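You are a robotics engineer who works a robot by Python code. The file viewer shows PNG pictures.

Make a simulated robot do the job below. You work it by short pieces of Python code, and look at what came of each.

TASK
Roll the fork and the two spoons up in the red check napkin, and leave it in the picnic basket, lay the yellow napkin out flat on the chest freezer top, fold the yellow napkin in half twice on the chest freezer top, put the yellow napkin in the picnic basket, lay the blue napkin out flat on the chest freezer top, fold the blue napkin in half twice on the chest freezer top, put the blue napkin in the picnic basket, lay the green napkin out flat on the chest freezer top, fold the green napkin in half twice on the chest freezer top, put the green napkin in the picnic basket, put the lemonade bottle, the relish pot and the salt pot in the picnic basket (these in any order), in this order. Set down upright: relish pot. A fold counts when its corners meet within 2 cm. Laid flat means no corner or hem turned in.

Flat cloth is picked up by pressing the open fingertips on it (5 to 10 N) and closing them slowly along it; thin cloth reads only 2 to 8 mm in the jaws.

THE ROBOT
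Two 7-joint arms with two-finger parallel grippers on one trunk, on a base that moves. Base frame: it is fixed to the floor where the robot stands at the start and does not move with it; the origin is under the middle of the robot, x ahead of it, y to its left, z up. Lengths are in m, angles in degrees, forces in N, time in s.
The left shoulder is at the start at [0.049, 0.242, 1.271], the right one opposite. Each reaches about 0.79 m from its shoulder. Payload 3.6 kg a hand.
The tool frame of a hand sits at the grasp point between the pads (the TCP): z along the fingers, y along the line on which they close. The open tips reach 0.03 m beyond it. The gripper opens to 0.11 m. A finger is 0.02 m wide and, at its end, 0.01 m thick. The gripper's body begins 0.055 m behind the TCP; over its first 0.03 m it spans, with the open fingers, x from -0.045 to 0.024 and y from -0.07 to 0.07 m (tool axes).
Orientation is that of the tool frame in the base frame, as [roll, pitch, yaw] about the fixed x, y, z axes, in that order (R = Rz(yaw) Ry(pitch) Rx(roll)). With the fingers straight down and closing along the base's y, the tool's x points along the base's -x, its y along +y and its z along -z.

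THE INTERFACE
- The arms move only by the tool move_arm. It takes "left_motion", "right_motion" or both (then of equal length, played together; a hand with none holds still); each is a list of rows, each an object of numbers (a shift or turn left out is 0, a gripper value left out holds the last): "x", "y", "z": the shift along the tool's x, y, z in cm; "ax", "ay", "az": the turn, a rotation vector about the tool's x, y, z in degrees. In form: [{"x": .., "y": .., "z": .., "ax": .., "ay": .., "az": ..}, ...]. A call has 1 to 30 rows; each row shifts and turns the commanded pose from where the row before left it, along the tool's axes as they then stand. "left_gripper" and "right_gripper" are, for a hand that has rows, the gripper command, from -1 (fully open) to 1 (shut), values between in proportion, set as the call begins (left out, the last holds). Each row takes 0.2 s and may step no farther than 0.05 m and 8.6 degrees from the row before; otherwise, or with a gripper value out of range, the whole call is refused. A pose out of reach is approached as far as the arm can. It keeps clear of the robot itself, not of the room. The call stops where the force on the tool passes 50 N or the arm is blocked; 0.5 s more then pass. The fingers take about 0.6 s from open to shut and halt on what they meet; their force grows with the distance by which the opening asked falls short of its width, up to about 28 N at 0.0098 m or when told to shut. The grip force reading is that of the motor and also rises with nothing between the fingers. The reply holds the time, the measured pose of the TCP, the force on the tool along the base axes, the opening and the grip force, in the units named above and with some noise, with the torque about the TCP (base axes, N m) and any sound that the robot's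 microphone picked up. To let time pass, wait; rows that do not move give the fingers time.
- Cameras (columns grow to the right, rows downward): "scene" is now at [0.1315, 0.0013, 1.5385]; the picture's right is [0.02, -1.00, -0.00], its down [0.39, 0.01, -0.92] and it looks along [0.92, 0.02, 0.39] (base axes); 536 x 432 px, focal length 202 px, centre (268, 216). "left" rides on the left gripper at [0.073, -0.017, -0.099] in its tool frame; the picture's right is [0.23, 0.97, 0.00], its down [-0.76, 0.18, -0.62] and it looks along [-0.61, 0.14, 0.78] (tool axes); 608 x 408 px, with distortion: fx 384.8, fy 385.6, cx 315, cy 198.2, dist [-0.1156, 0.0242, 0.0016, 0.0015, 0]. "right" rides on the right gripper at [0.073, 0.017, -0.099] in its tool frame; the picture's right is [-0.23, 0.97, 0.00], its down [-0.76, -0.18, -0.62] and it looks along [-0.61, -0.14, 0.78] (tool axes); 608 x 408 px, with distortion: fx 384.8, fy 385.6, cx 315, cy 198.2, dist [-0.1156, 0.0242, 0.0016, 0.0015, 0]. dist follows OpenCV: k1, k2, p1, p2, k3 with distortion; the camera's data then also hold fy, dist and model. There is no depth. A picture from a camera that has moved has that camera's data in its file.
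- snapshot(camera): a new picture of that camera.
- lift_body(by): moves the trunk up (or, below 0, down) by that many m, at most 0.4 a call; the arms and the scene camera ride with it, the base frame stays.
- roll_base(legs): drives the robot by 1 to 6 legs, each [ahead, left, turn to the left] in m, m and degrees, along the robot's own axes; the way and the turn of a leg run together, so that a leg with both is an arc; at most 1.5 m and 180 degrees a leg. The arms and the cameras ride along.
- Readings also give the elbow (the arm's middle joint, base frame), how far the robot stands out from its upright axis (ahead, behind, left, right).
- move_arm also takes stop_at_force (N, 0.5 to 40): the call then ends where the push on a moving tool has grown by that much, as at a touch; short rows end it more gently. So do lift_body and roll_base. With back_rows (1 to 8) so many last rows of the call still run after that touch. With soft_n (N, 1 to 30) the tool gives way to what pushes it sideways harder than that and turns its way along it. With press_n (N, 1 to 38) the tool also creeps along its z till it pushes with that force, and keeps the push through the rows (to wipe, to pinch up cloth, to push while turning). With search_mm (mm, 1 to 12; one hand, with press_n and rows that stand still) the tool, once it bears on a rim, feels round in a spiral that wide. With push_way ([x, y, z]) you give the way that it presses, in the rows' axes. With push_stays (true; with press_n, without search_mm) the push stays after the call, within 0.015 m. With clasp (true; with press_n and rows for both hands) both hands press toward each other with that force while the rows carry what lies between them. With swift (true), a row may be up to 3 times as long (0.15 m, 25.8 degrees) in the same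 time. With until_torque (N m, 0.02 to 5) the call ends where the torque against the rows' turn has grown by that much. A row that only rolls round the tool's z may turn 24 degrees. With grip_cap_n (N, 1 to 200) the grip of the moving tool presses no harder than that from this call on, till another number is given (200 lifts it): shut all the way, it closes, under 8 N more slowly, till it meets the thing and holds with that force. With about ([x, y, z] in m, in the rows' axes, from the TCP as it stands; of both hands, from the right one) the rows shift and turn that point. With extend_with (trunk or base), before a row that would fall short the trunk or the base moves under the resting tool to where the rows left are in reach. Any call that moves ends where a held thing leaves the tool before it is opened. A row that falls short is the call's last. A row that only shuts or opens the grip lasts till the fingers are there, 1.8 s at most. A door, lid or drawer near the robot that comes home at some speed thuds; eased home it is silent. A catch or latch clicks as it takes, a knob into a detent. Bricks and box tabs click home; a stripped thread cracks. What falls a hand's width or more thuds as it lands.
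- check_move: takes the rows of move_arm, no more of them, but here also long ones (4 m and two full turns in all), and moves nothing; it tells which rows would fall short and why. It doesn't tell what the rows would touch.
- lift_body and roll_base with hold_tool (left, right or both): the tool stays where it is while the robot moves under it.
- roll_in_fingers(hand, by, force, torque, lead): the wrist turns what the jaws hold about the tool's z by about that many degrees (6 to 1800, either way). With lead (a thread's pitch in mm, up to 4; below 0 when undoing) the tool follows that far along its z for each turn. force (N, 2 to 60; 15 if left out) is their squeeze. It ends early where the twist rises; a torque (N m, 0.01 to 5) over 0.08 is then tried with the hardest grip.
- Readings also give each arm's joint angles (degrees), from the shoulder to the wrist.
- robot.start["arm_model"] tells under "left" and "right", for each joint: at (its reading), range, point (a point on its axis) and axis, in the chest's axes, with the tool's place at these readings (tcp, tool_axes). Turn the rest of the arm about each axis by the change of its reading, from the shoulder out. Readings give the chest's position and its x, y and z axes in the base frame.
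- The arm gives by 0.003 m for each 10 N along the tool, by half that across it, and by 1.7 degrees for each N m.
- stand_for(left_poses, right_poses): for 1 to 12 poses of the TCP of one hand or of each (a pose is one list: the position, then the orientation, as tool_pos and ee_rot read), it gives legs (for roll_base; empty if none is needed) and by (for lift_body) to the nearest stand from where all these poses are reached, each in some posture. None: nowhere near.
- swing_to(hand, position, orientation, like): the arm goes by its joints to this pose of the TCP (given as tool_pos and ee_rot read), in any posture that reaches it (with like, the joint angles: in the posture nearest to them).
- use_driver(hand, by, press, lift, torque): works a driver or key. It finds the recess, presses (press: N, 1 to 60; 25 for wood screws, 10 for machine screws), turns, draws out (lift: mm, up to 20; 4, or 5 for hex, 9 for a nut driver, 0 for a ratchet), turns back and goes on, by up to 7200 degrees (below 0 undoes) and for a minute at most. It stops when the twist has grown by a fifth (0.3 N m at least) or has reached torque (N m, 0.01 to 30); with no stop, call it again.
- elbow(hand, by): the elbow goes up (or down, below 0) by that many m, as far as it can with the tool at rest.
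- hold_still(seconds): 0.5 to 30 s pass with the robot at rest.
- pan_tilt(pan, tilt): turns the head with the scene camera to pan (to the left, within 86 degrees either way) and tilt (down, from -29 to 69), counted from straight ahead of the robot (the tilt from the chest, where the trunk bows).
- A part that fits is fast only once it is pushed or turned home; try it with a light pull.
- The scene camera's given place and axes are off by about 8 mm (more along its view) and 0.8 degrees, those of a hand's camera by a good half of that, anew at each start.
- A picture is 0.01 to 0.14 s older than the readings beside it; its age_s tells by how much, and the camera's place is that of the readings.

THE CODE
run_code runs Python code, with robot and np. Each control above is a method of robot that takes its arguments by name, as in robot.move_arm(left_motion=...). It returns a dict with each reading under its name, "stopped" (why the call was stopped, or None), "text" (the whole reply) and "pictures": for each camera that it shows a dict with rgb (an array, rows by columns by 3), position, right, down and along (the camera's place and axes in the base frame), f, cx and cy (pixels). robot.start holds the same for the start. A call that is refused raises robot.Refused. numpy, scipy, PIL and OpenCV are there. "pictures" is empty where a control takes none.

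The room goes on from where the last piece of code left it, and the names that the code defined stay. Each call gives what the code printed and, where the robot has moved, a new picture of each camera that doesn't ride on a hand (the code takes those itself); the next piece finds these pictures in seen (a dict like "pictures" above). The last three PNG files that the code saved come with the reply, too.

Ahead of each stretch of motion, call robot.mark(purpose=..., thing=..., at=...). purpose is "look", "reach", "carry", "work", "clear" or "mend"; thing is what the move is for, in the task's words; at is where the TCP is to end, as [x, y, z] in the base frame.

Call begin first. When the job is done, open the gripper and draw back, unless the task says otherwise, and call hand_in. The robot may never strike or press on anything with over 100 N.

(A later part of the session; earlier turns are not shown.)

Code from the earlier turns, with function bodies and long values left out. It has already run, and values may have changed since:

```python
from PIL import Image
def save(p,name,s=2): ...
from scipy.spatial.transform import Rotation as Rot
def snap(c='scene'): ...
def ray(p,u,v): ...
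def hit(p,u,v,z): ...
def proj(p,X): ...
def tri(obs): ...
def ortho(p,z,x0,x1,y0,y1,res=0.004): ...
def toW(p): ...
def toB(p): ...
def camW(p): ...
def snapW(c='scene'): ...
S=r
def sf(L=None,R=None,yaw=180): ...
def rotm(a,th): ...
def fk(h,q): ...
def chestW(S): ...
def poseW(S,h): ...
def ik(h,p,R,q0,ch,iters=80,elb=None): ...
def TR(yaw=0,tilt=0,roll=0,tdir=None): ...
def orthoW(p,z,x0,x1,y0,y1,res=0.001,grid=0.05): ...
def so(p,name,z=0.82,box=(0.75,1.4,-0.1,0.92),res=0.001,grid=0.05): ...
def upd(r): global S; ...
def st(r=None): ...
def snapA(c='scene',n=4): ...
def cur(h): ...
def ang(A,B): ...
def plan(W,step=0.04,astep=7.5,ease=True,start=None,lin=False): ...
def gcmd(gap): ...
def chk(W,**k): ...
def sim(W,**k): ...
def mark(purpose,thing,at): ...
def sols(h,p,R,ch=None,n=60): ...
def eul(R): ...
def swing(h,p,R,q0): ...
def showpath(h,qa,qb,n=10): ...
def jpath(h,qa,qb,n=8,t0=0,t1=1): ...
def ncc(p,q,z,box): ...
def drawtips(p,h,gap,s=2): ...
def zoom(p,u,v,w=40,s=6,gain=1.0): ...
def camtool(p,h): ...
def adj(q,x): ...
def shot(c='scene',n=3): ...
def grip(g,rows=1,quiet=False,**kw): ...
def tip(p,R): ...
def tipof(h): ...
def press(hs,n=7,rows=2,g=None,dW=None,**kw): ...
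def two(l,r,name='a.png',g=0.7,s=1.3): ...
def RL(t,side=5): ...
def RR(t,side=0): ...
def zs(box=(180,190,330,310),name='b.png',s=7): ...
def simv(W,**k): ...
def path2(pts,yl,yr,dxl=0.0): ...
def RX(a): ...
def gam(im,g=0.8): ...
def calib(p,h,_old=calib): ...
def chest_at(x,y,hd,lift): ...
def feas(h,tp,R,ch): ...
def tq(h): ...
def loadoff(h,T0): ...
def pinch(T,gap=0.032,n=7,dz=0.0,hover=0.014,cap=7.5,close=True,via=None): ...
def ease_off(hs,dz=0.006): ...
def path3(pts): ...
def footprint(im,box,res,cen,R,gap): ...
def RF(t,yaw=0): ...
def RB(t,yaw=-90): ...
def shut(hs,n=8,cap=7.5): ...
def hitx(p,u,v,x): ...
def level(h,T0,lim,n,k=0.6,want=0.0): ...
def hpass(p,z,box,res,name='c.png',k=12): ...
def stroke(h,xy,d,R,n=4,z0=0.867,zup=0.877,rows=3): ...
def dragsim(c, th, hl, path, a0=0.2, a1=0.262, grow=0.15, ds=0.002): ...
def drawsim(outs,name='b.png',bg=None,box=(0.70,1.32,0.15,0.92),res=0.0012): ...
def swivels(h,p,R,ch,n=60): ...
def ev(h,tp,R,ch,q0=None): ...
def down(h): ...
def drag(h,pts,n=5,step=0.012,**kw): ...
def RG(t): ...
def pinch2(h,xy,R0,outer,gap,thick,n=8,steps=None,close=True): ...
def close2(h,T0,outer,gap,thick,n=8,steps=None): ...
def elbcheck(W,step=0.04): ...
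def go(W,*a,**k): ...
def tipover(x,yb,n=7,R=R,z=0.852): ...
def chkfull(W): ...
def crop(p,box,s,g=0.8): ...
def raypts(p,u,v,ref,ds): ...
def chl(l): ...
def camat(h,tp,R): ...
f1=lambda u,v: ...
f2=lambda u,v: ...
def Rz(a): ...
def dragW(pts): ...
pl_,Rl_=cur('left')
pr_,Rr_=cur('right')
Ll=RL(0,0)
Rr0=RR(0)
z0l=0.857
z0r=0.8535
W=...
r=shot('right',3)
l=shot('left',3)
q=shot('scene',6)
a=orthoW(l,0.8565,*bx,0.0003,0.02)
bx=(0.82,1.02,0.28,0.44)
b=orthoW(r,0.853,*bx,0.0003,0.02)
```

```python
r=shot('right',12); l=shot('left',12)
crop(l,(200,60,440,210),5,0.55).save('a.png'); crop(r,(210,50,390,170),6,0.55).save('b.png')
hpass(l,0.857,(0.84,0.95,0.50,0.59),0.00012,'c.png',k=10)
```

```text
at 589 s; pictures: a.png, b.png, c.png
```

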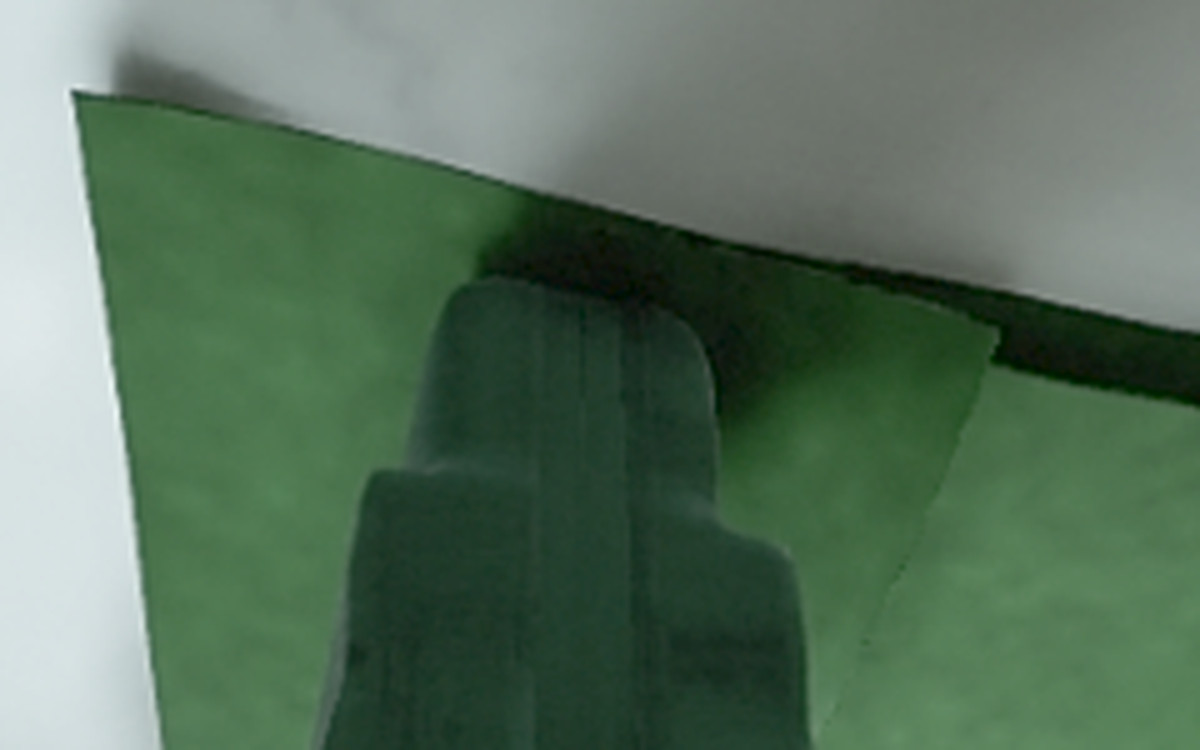

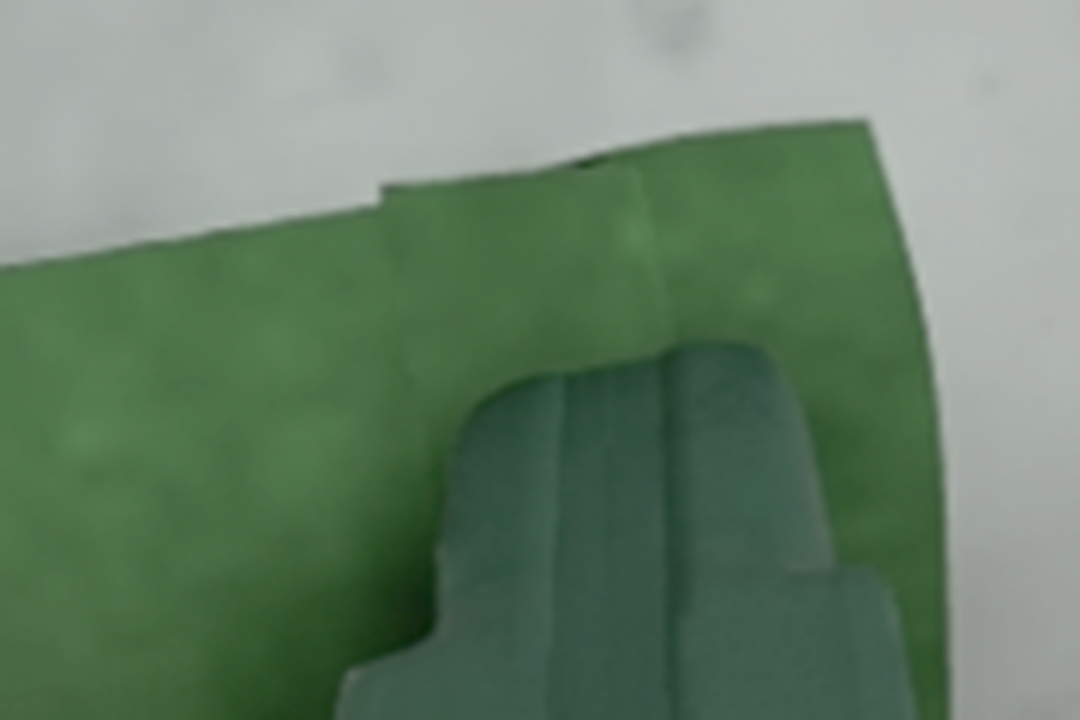

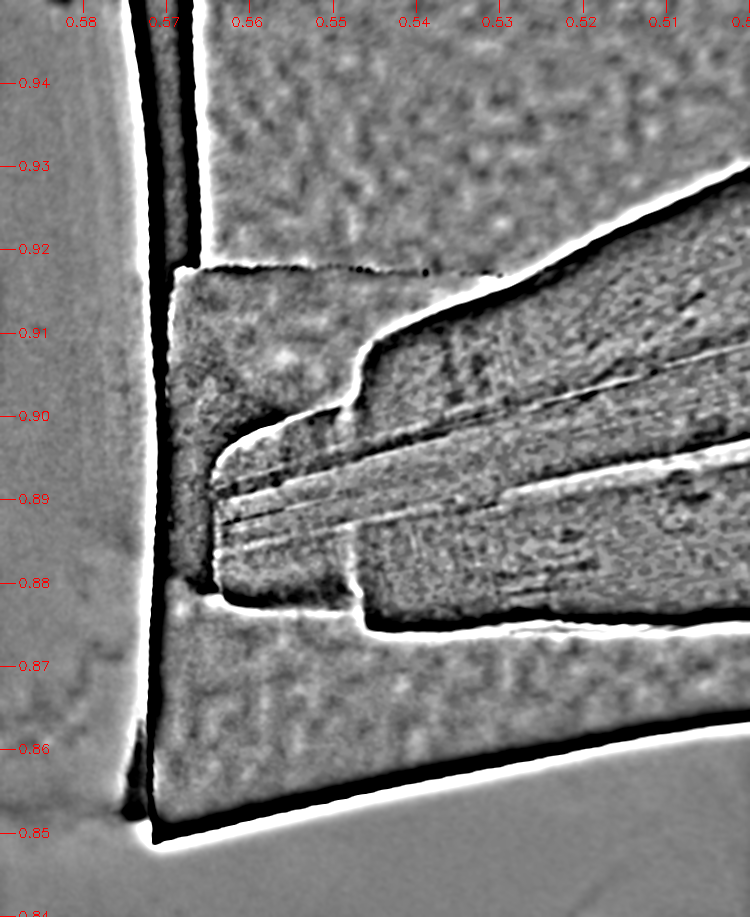

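```python
mark('mend','green napkin',(0.925,0.326,0.91))
W={'left':[(tip((0.888,0.553,0.872),Ll),Ll),(tip((0.92,0.553,0.892),Ll),Ll),(tip((0.95,0.553,0.888),Ll),Ll)],
   'right':[(tip((0.884,0.326,0.870),Rr0),Rr0),(tip((0.91,0.326,0.888),Rr0),Rr0),(tip((0.935,0.326,0.884),Rr0),Rr0)]}
go(W,step=0.015,quiet=True,hold=2)
r=shot('right',8); l=shot('left',8)
crop(l,(60,20,420,260),3,0.55).save('a.png'); crop(r,(190,20,550,260),3,0.55).save('b.png')
q=shot('scene',8); crop(q,(185,195,325,275),8,0.55).save('c.png')
```

```text
at 590 s; pictures: scene, a.png, b.png, c.png
```

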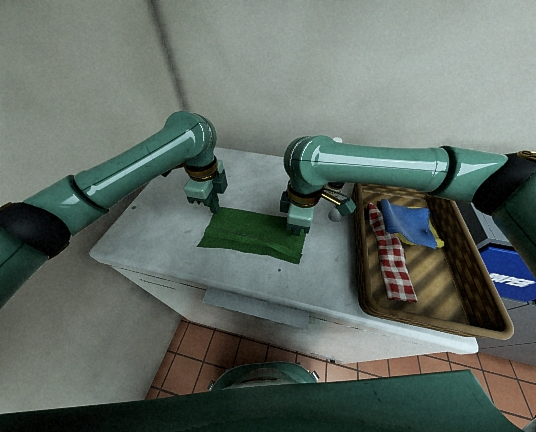

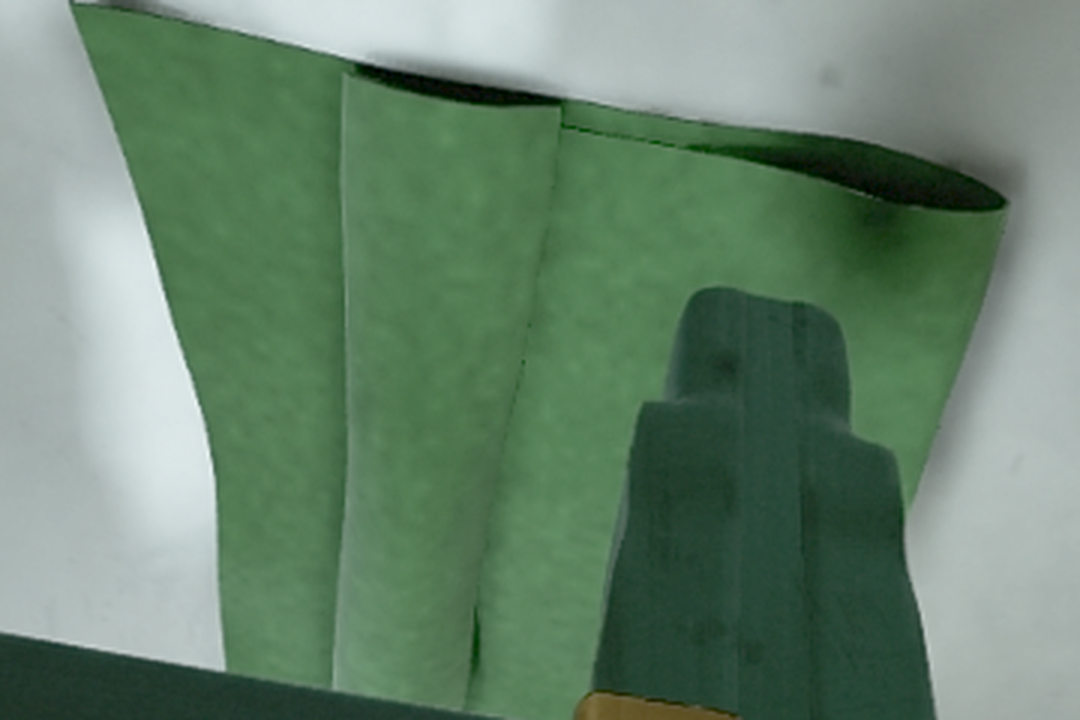

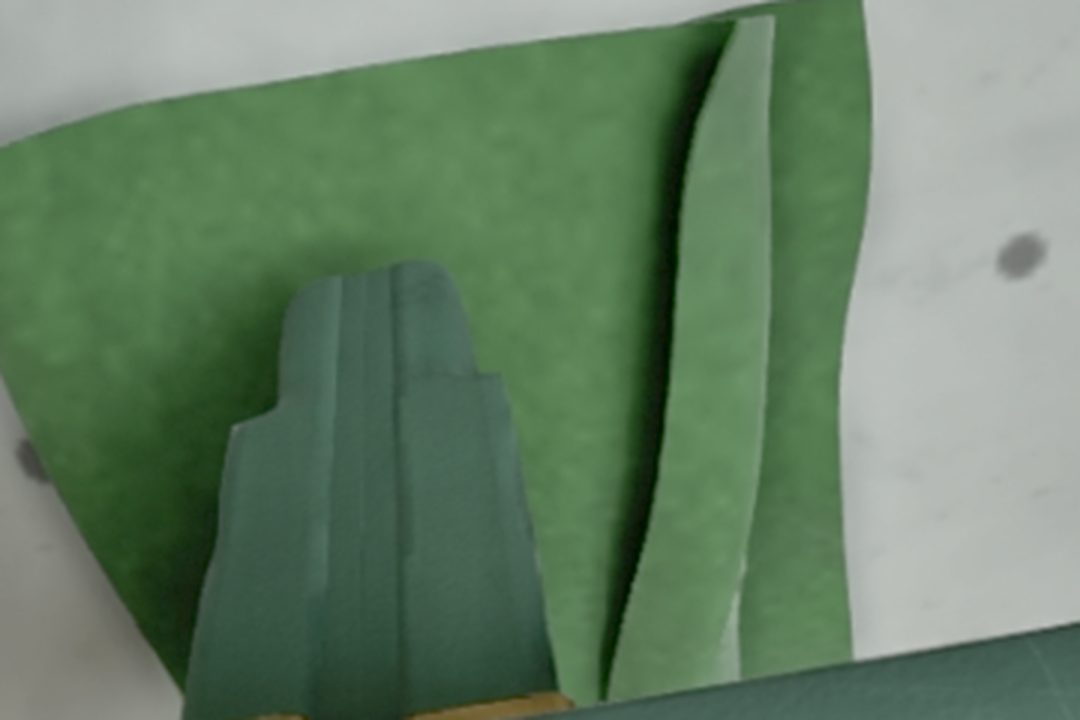

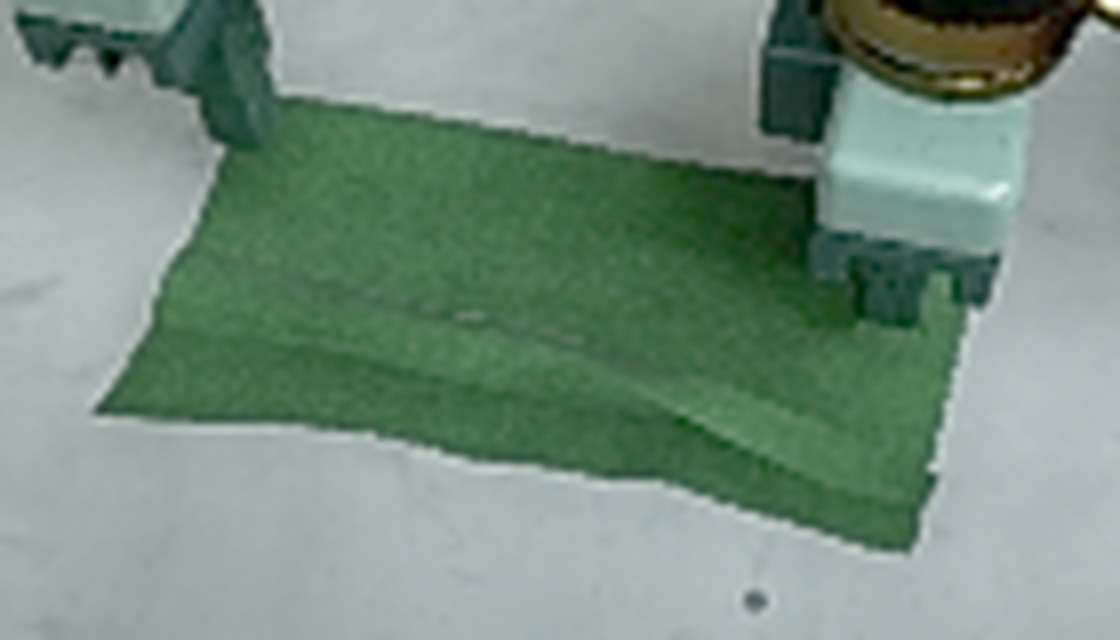

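```python
print('left flap edge',hit(l,60+562/3,20+105/3,0.858),'crease',hit(l,60+345/3,20+75/3,0.858),'low corner',hit(l,60+72/3,20+2/3,0.856))
print('right flap',hit(r,190+675/3,20+280/3,0.863),'crease',hit(r,190+770/3,20+280/3,0.854))
RH={'left':lambda t:RL(t,0),'right':lambda t:RR(t)}
mark('mend','green napkin',(0.893,0.335,0.884))
st0={'left':(0.934,0.551,-2.5,0.856),'right':(0.914,0.335,-4,0.8545)}
go({h:[(tip((x+0.004,y,z+0.012),RH[h](t)),RH[h](t)),(tip((x,y,z+0.001),RH[h](t)),RH[h](t))] for h,(x,y,t,z) in st0.items()},step=0.012,quiet=True,hold=1)
press(['left','right'],4,rows=4)
def spread(tg,n=4,rows=2):
    """tg: {h:(g0,t0,g1,t1)}: far finger stays, near finger travels to -X"""
    a={}
    for h,(g0,t0,g1,t1) in tg.items():
        u=lambda t:np.array([np.cos(np.radians(t)),0,np.sin(np.radians(t))])
        d=u(t0)*(g0/2+0.007)-u(t1)*(g1/2+0.007)
        p0,R0=cur(h); R1=rotm([0,-1,0],np.radians(t1-t0))@R0
        p1=tip(tipof(h)+d,R1)
        dp=R0.T@(p1-p0)*100; dr=np.degrees(Rot.from_matrix(R0.T@R1).as_rotvec())
        a[h+'_motion']=[dict(zip(('x','y','z','ax','ay','az'),[float(v) for v in (*dp,*dr)]))]+[{'x':0.0}]*(rows-1); a[h+'_gripper']=gcmd(g1)
    upd(robot.move_arm(**a,press_n=n))
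    print('spread',[(h,tipof(h),toW(S[h+'_contact_force']).round(1),S[h+'_finger_gap']) for h in tg],S['stopped'],S['time'])
spread({'left':(0,-2.5,0.024,-3),'right':(0,-4,0.018,-5)},rows=1)
r=shot('right',4); l=shot('left',4)
crop(l,(140,20,500,260),3,0.55).save('a.png'); crop(r,(140,20,500,260),3,0.55).save('b.png')
```

```text
left flap edge [0.9187 0.5716 0.858 ] crease [0.8886 0.5696 0.858 ] low corner [0.8493 0.572  0.856 ]
right flap [0.8947 0.3361 0.863 ] crease [0.8792 0.344  0.854 ]
press [('left', array([0.9336, 0.5503, 0.8543]), array([1.5, 0.8, 5.3]), 0.0, 21.9), ('right', array([0.9138, 0.3354, 0.8529]), array([-0.6, -0.9,  5.5]), 0.0, 21.3)] None 592.6
spread [('left', array([0.9226, 0.5507, 0.855 ]), array([ 1.3, -0.1,  3.2]), 0.0241), ('right', array([0.9049, 0.3356, 0.8537]), array([1.1, 0.5, 3.9]), 0.0181)] None 593.5
at 594 s; pictures: scene, a.png, b.png
```

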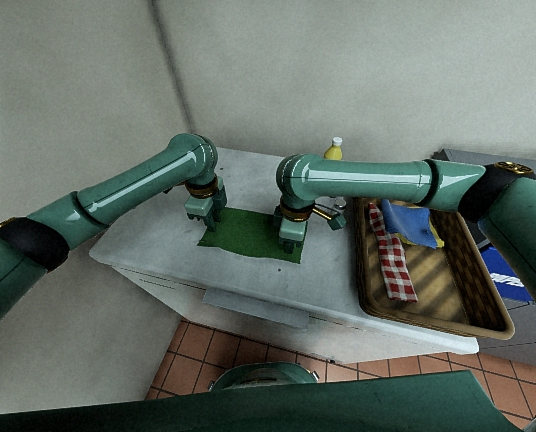

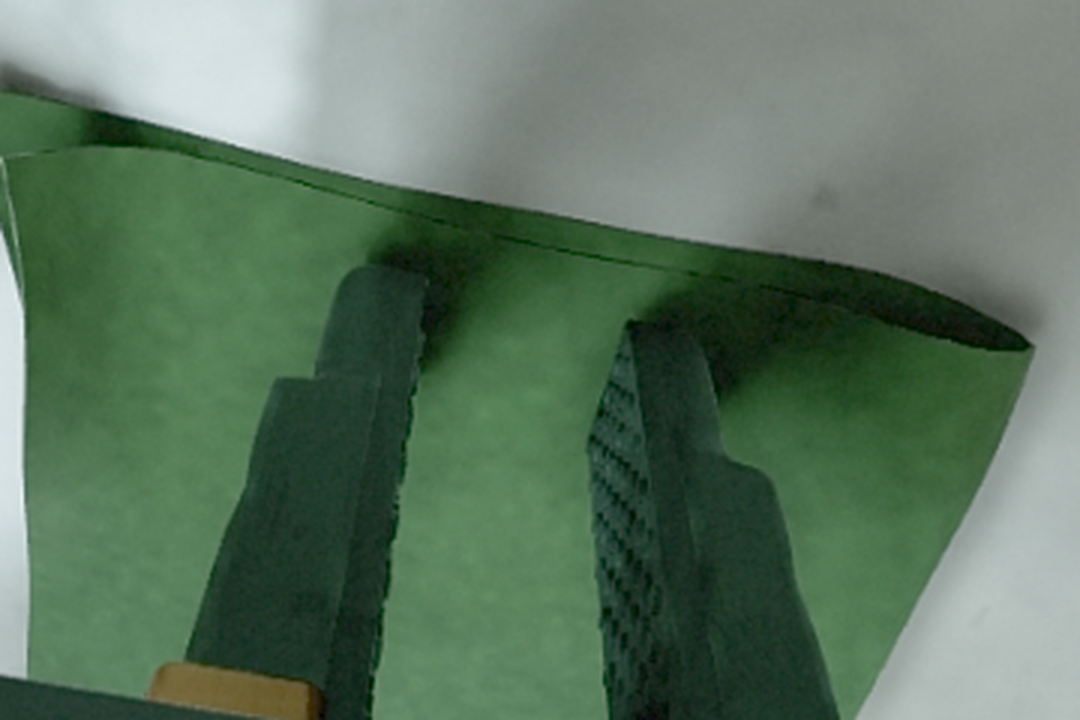

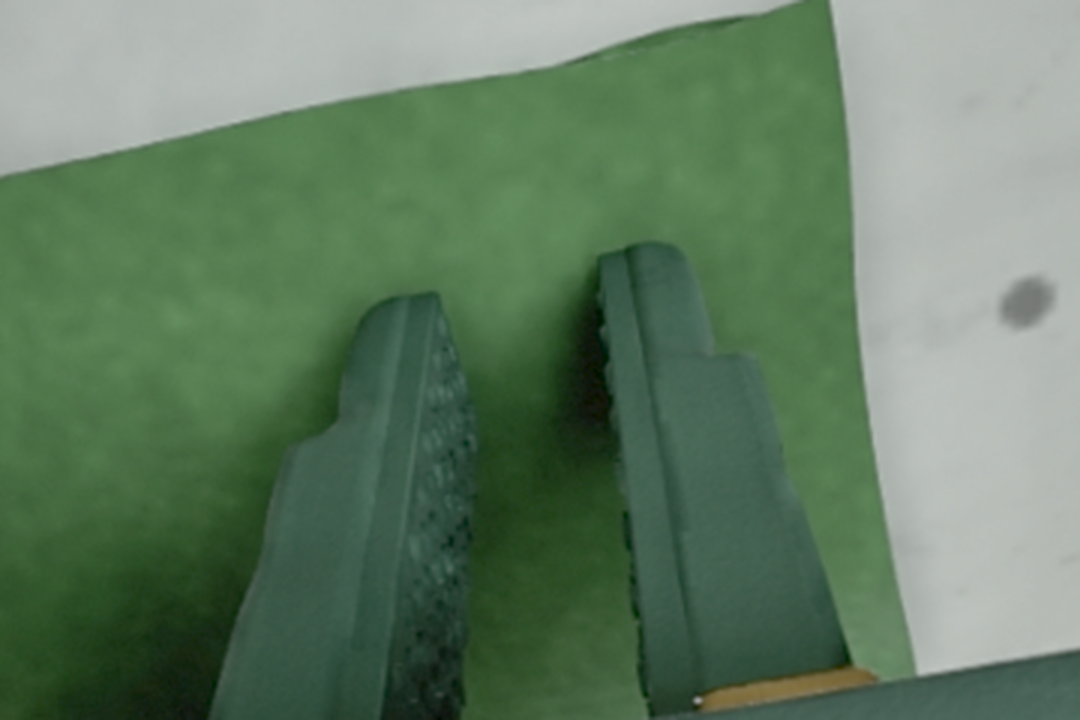

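```python
q=shot('scene',8); crop(q,(185,195,325,275),8,0.55).save('a.png')
crop(l,(60,0,420,240),3,0.55).save('b.png')
bx=(0.82,1.02,0.44,0.60); a=orthoW(l,0.856,*bx,0.0003,0.02)
bx=(0.82,1.02,0.28,0.44); b=orthoW(r,0.853,*bx,0.0003,0.02)
Image.fromarray((255*(np.concatenate([a,b],1)/255.)**0.6).astype(np.uint8)).save('c.png')
```

```text
at 594 s; pictures: a.png, b.png, c.png
```

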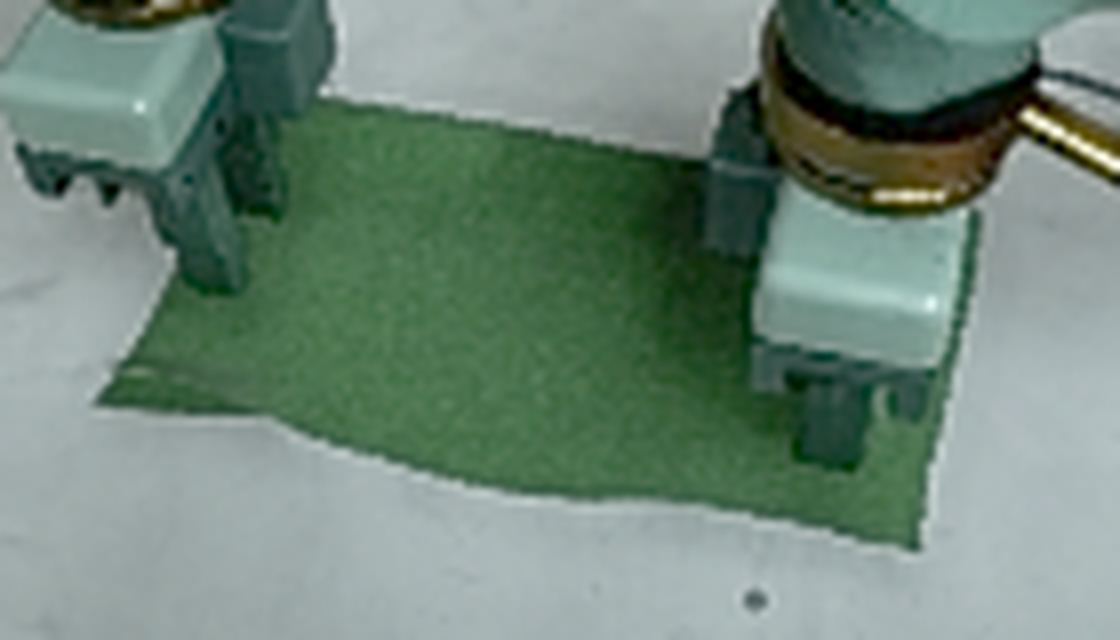

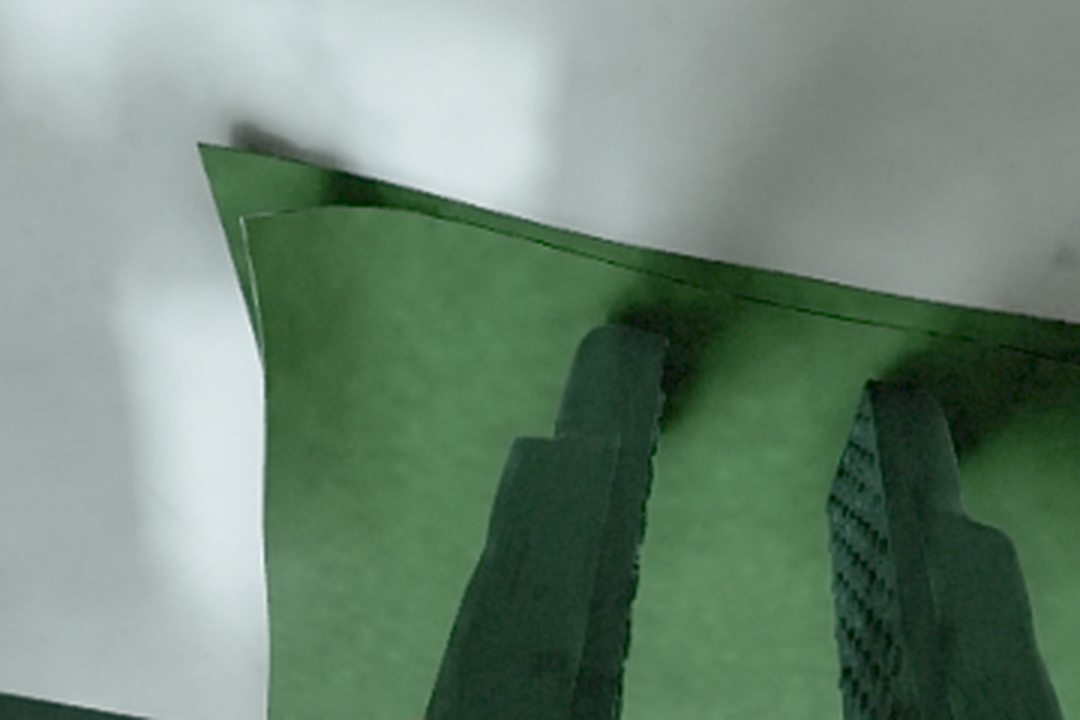

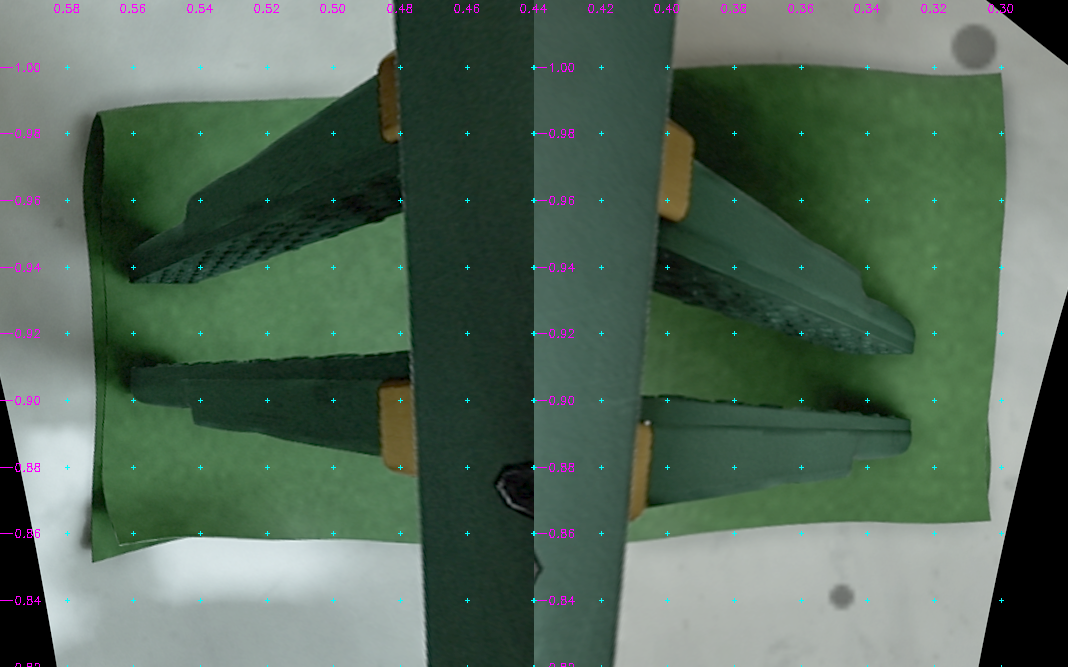

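```python
mark('work','green napkin',(0.881,0.558,0.885))
pl_,_=cur('left'); pr_,_=cur('right'); Lp=RL(2,0)
W={'left':[(pl_+[0,0,0.010],None),(tip((0.900,0.557,0.873),Lp),Lp),(tip((0.886,0.558,0.866),Lp),Lp),(tip((0.881,0.558,0.857),Lp),Lp)],
   'right':[(pr_+[0,0,0.012],None),(tip((0.91,0.338,0.89),TR(98)),TR(98)),(tip((0.915,0.343,0.905),TR(108)),TR(108)),(tip((0.92,0.35,0.915),TR(118)),TR(118))]}
go(W,step=0.012,quiet=True,hold=1)
press(['left'],5,rows=3)
Rp=TR(-75,22,tdir=50)
mark('clear','green napkin',(1.013,0.736,1.028))
pl_,_=cur('left')
W={'left':[(pl_+[0,0,0.02],None),(tip((0.895,0.575,0.915),RL(2,2)),RL(2,2))],'right':[(tip((0.922,0.355,0.918),TR(126)),TR(126)),(tip((0.925,0.365,0.922),TR(145)),TR(145))]}
go(W,step=0.025,quiet=True,hold=1); st()
l=shot('left',4); r=shot('right',4); crop(l,(60,0,520,300),2,0.55).save('b.png')
q=shot('scene',8); so(q,'a.png',z=0.854,box=(0.78,1.06,0.26,0.62),res=0.0004,grid=0.02)
bx=(0.82,1.02,0.44,0.60); a=orthoW(l,0.856,*bx,0.0003,0.02); Image.fromarray((255*(a/255.)**0.6).astype(np.uint8)).save('c.png')
```

```text
press [('left', array([0.8802, 0.5582, 0.8535]), array([0.7, 1.2, 8.8]), 0.0239, 0.0)] None 596.3
t 597.8 stopped None | base [0.4864 0.2987] 17.6 chest [0.5376 0.3144 1.1717] pitch 9.3 out [0.54, 0.32, 0.46, 0.4]
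  left [0.894  0.5745 0.9427] z [ 0.03  0.03 -1.  ] y [ 1.   -0.    0.03] F [ 0.6  0.4 -0.7] gap 0.0239 g 0.1 elb [0.69 0.77 1.08] q [  78   33  -70  106  119 -129    7]
  right [0.9252 0.3657 0.9517] z [-0.   -0.01 -1.  ] y [-0.57 -0.82  0.01] F [ 0.  -0.1 -0.2] gap 0.0181 g 0.0 elb [0.94 0.08 1.11] q [  87   24  -80  106  122 -121   -6]
at 598 s; pictures: scene, b.png, a.png, c.png
```

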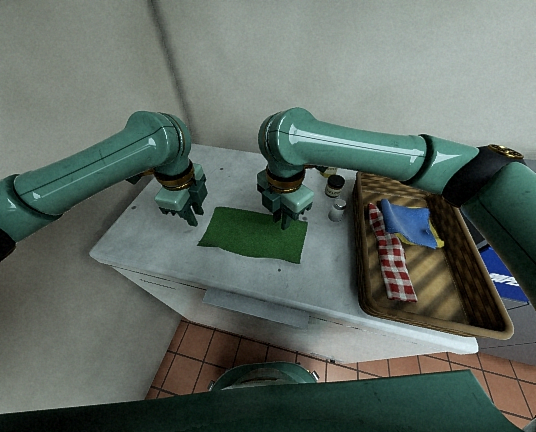

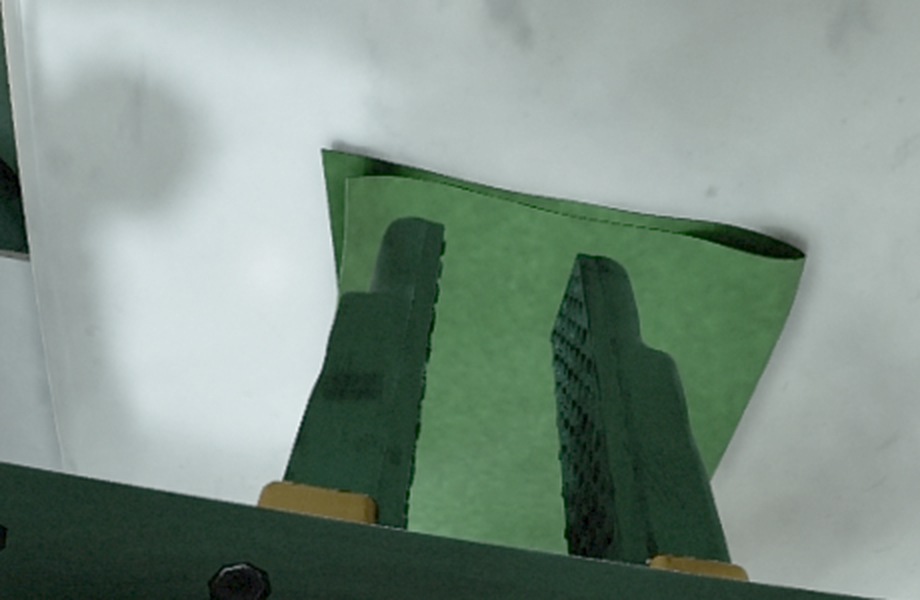

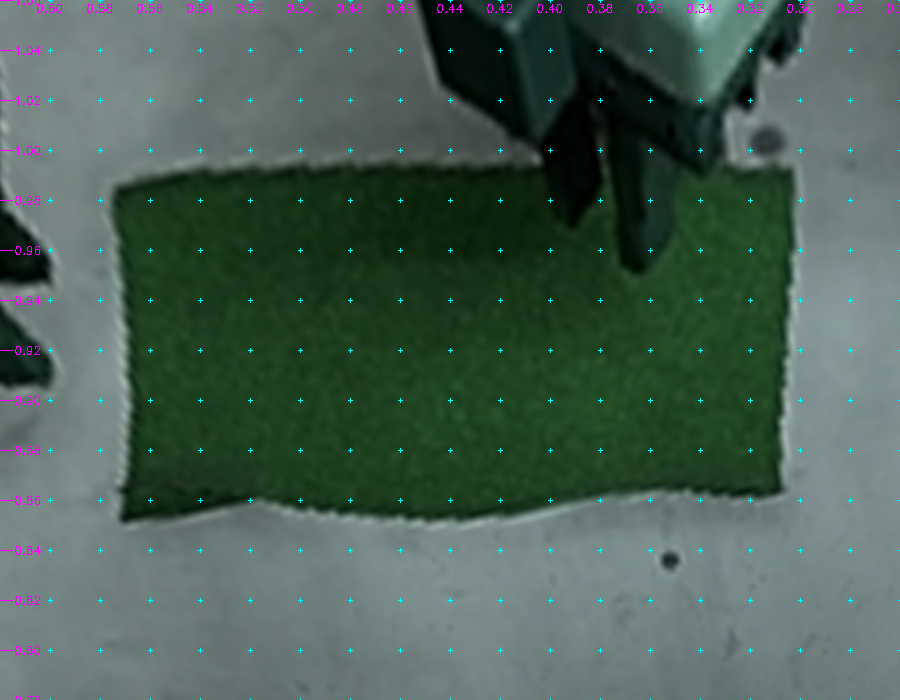

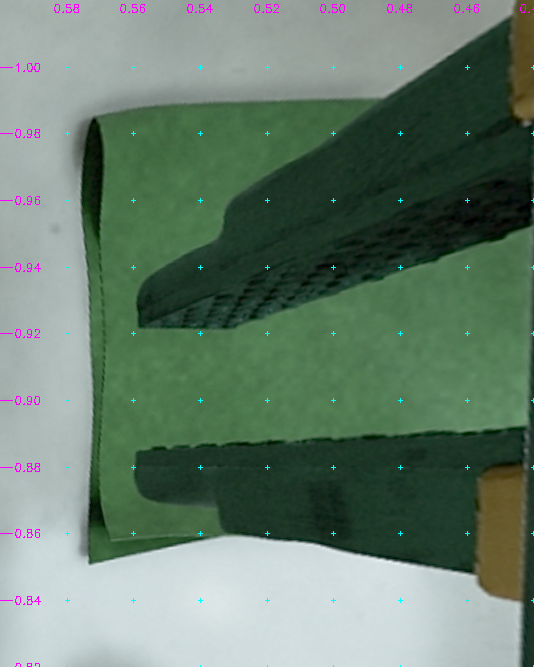

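```python
mark('reach','green napkin',(0.92,0.555,0.883))
Rp=TR(-75,22,tdir=50); Rm=TR(-82,12,tdir=55)
W={'left':[(np.array([0.96,0.68,0.995]),Rm),(np.array([1.013,0.736,1.028]),Rp)],'right':[(tip((0.923,0.44,0.92),TR(168)),TR(168)),(tip((0.921,0.545,0.895),TR(180)),TR(180))]}
print(chkfull(W)); res=simv(W)
go(W,grip={'right':0.036,'left':0.024},step=0.03,quiet=True,hold=1); st()
r=shot('right',4); crop(r,(0,0,608,408),2,0.6).save('b.png')
bx=(0.83,1.01,0.48,0.62); a=footprint(orthoW(r,0.853,*bx,0.00025,0.02),bx,0.00025,(0.92,0.555),TR(180),0.036); Image.fromarray((255*(a/255.)**0.6).astype(np.uint8)).save('a.png')
```

```text
every row is in reach
left err 0.0 q [  85.   31.  -59.   78.   97. -128.  -12.] elb [0.7  0.77 1.12] maxY 0.781 minZ 1.082 margin j6 31
right err 0.0001 q [  81.  -11.  -73.   62.  107. -123.  -51.] elb [0.88 0.26 1.08] maxY 0.261 minZ 1.082 margin j2 12
t 600.3 stopped None | base [0.4864 0.2986] 17.6 chest [0.538  0.3143 1.1717] pitch 9.3 out [0.67, 0.32, 0.46, 0.3]
  left [1.013  0.7351 1.029 ] z [ 0.24  0.29 -0.93] y [0.93 0.22 0.31] F [ 0.5  0.3 -0.6] gap 0.0239 g 0.1 elb [0.7  0.77 1.12] q [  86   31  -60   79   97 -128  -11]
  right [0.9214 0.5447 0.9257] z [ 0. -0. -1.] y [-0. -1.  0.] F [-0.1 -0.  -0.4] gap 0.0359 g 0.0 elb [0.88 0.26 1.08] q [  81  -11  -73   62  107 -123  -51]
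at 600 s; pictures: scene, b.png, a.png
```

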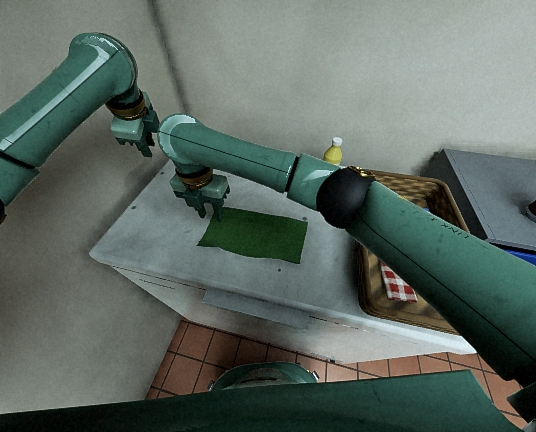

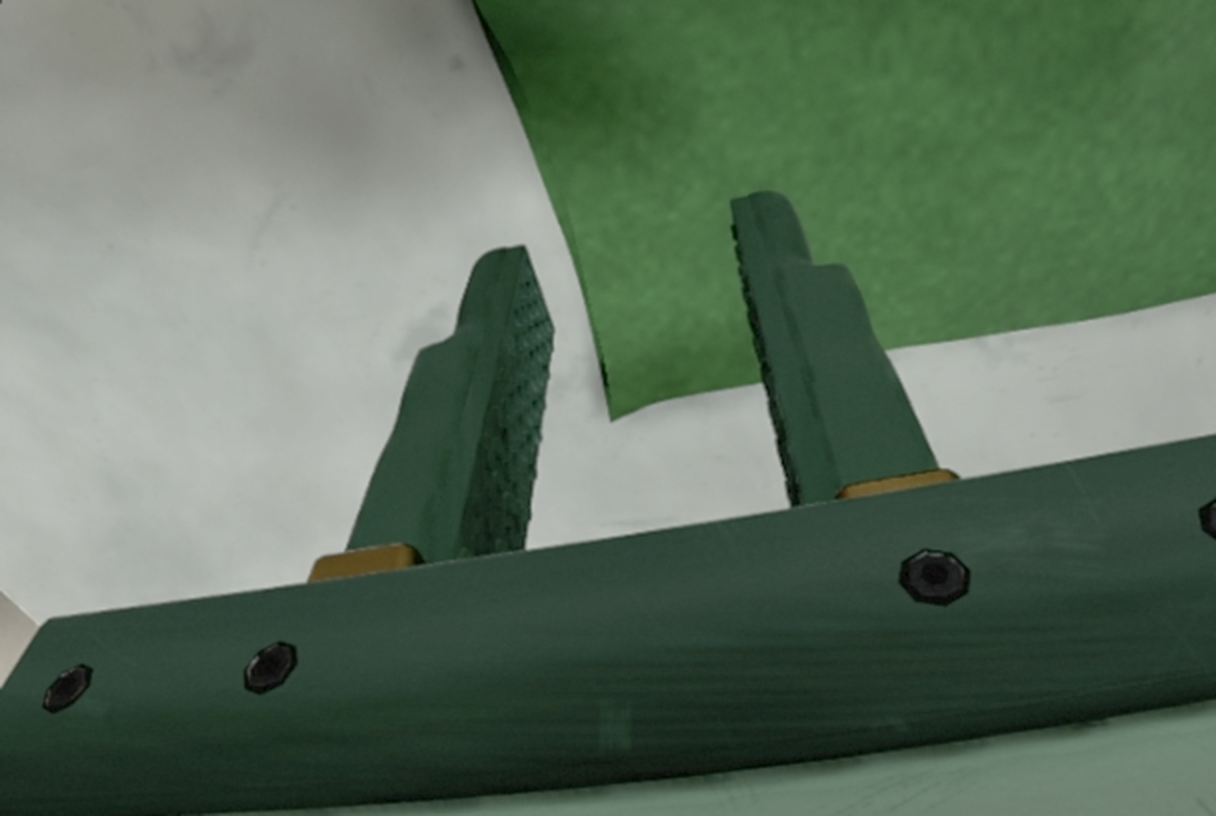

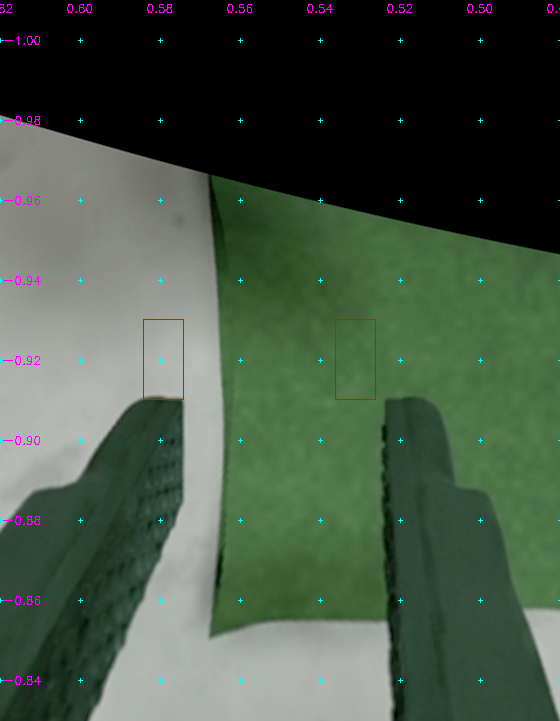

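```python
mark('reach','green napkin',(0.919,0.548,0.882))
T0=pinch2('right',(0.919,0.548),TR(180),-1,0.036,0.0014)
r=shot('right',4); crop(r,(120,0,520,280),3,0.55).save('b.png')
q=shot('scene',6); so(q,'a.png',z=0.854,box=(0.78,1.06,0.26,0.62),res=0.0004,grid=0.02); st()
```

```text
press [('right', array([0.9194, 0.5487, 0.8507]), array([-1. , -0.9, 11.3]), 0.0357, 0.2)] None 602.5
  load (+ = on outer) 0.0143
  g 0.0231 z 0.8508 load 0.0041 603.6
  g 0.0145 z 0.8508 load 0.0009 604.4
  g 0.0053 z 0.8507 load -0.0102 605.2
eased [('right', array([0.9196, 0.5486, 0.8541]), 0.0015, 27.9)]
t 605.9 stopped None | base [0.4864 0.2986] 17.6 chest [0.5375 0.3144 1.1716] pitch 9.3 out [0.67, 0.32, 0.46, 0.31]
  left [1.0126 0.7353 1.0288] z [ 0.25  0.29 -0.92] y [0.92 0.22 0.31] F [ 0.7  0.3 -0.7] gap 0.0239 g 0.0 elb [0.7  0.77 1.12] q [  86   31  -60   79   97 -128  -11]
  right [0.9196 0.5516 0.8839] z [-0.   -0.1  -0.99] y [-0.   -0.99  0.1 ] F [-0.3  0.2  1.6] gap 0.0015 g 27.9 elb [0.85 0.29 1.08] q [  79  -18  -75   49  102 -122  -57]
at 606 s; pictures: scene, b.png, a.png
```

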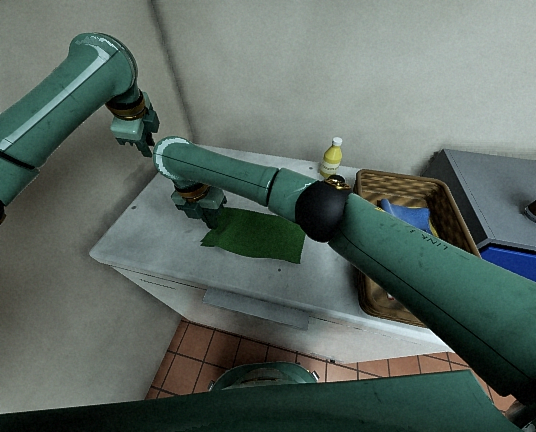

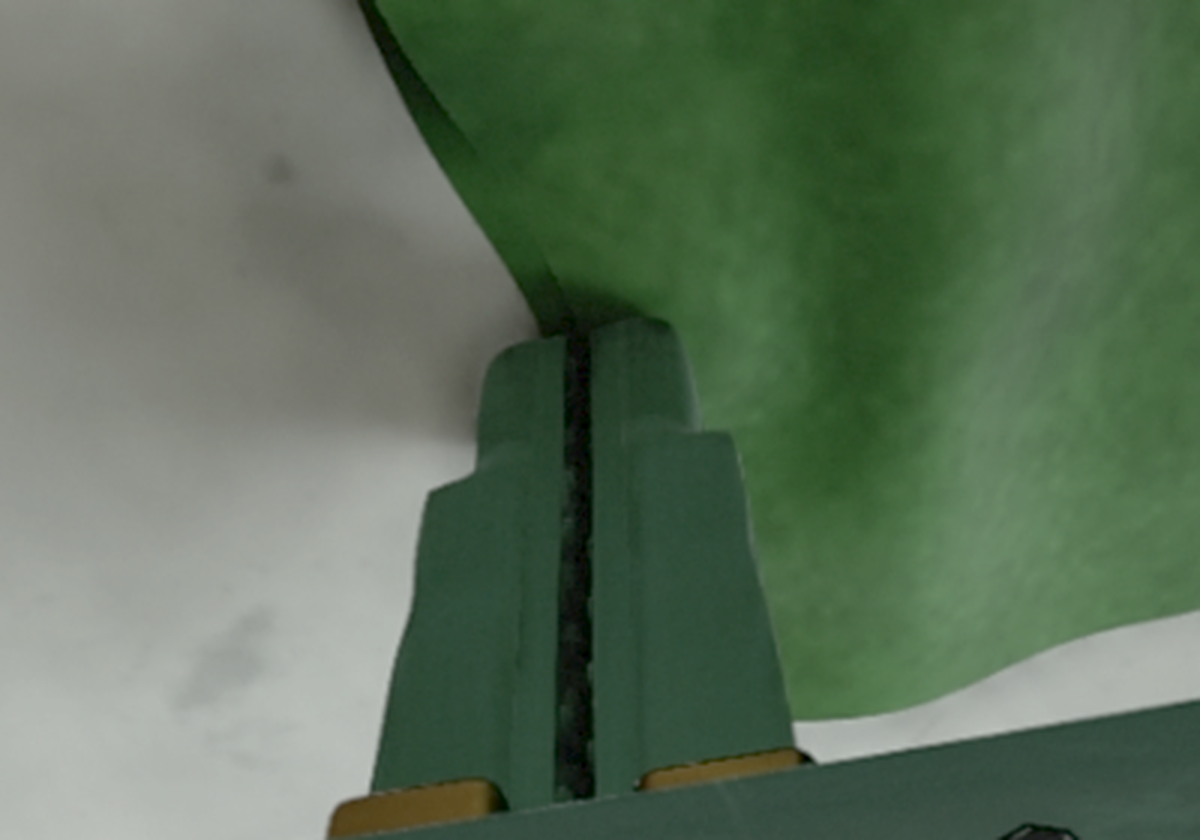

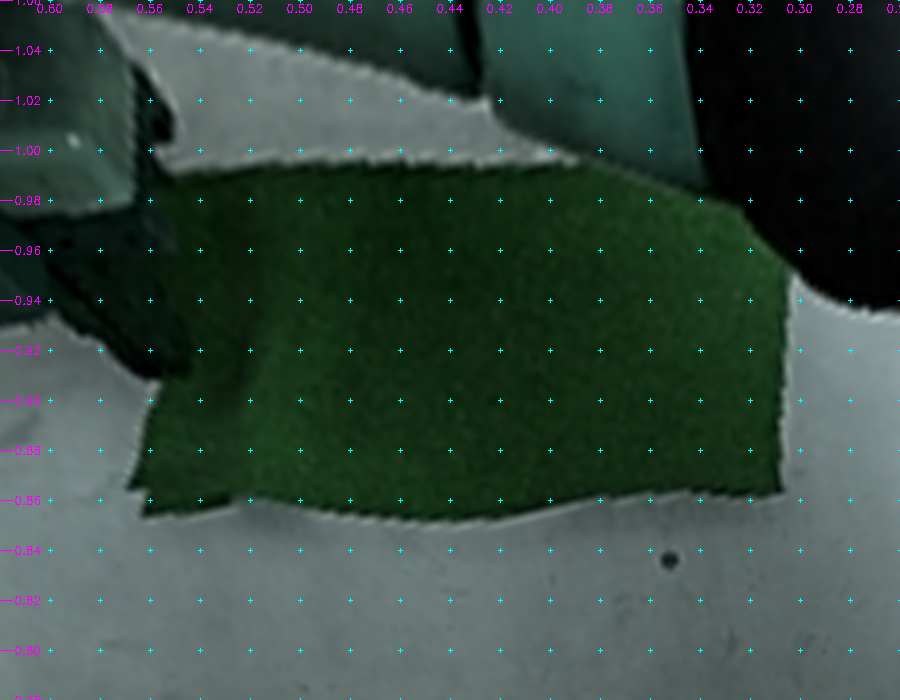

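```python
mark('mend','green napkin',(0.919,0.545,0.905))
R=TR(180)
go({'right':[(cur('right')[0]+[0,0,0.008],None),(tip((0.919,0.547,0.878),R),R)]},grip={'right':0.006},step=0.012,quiet=True,hold=1)
r=shot('right',4); crop(r,(120,0,520,280),3,0.55).save('b.png')
q=shot('scene',6); so(q,'a.png',z=0.854,box=(0.78,1.06,0.26,0.62),res=0.0004,grid=0.02)
bx=(0.83,1.01,0.48,0.62); a=orthoW(r,0.853,*bx,0.00025,0.02); Image.fromarray((255*(a/255.)**0.6).astype(np.uint8)).save('c.png')
```

```text
at 607 s; pictures: scene, b.png, a.png, c.png
```

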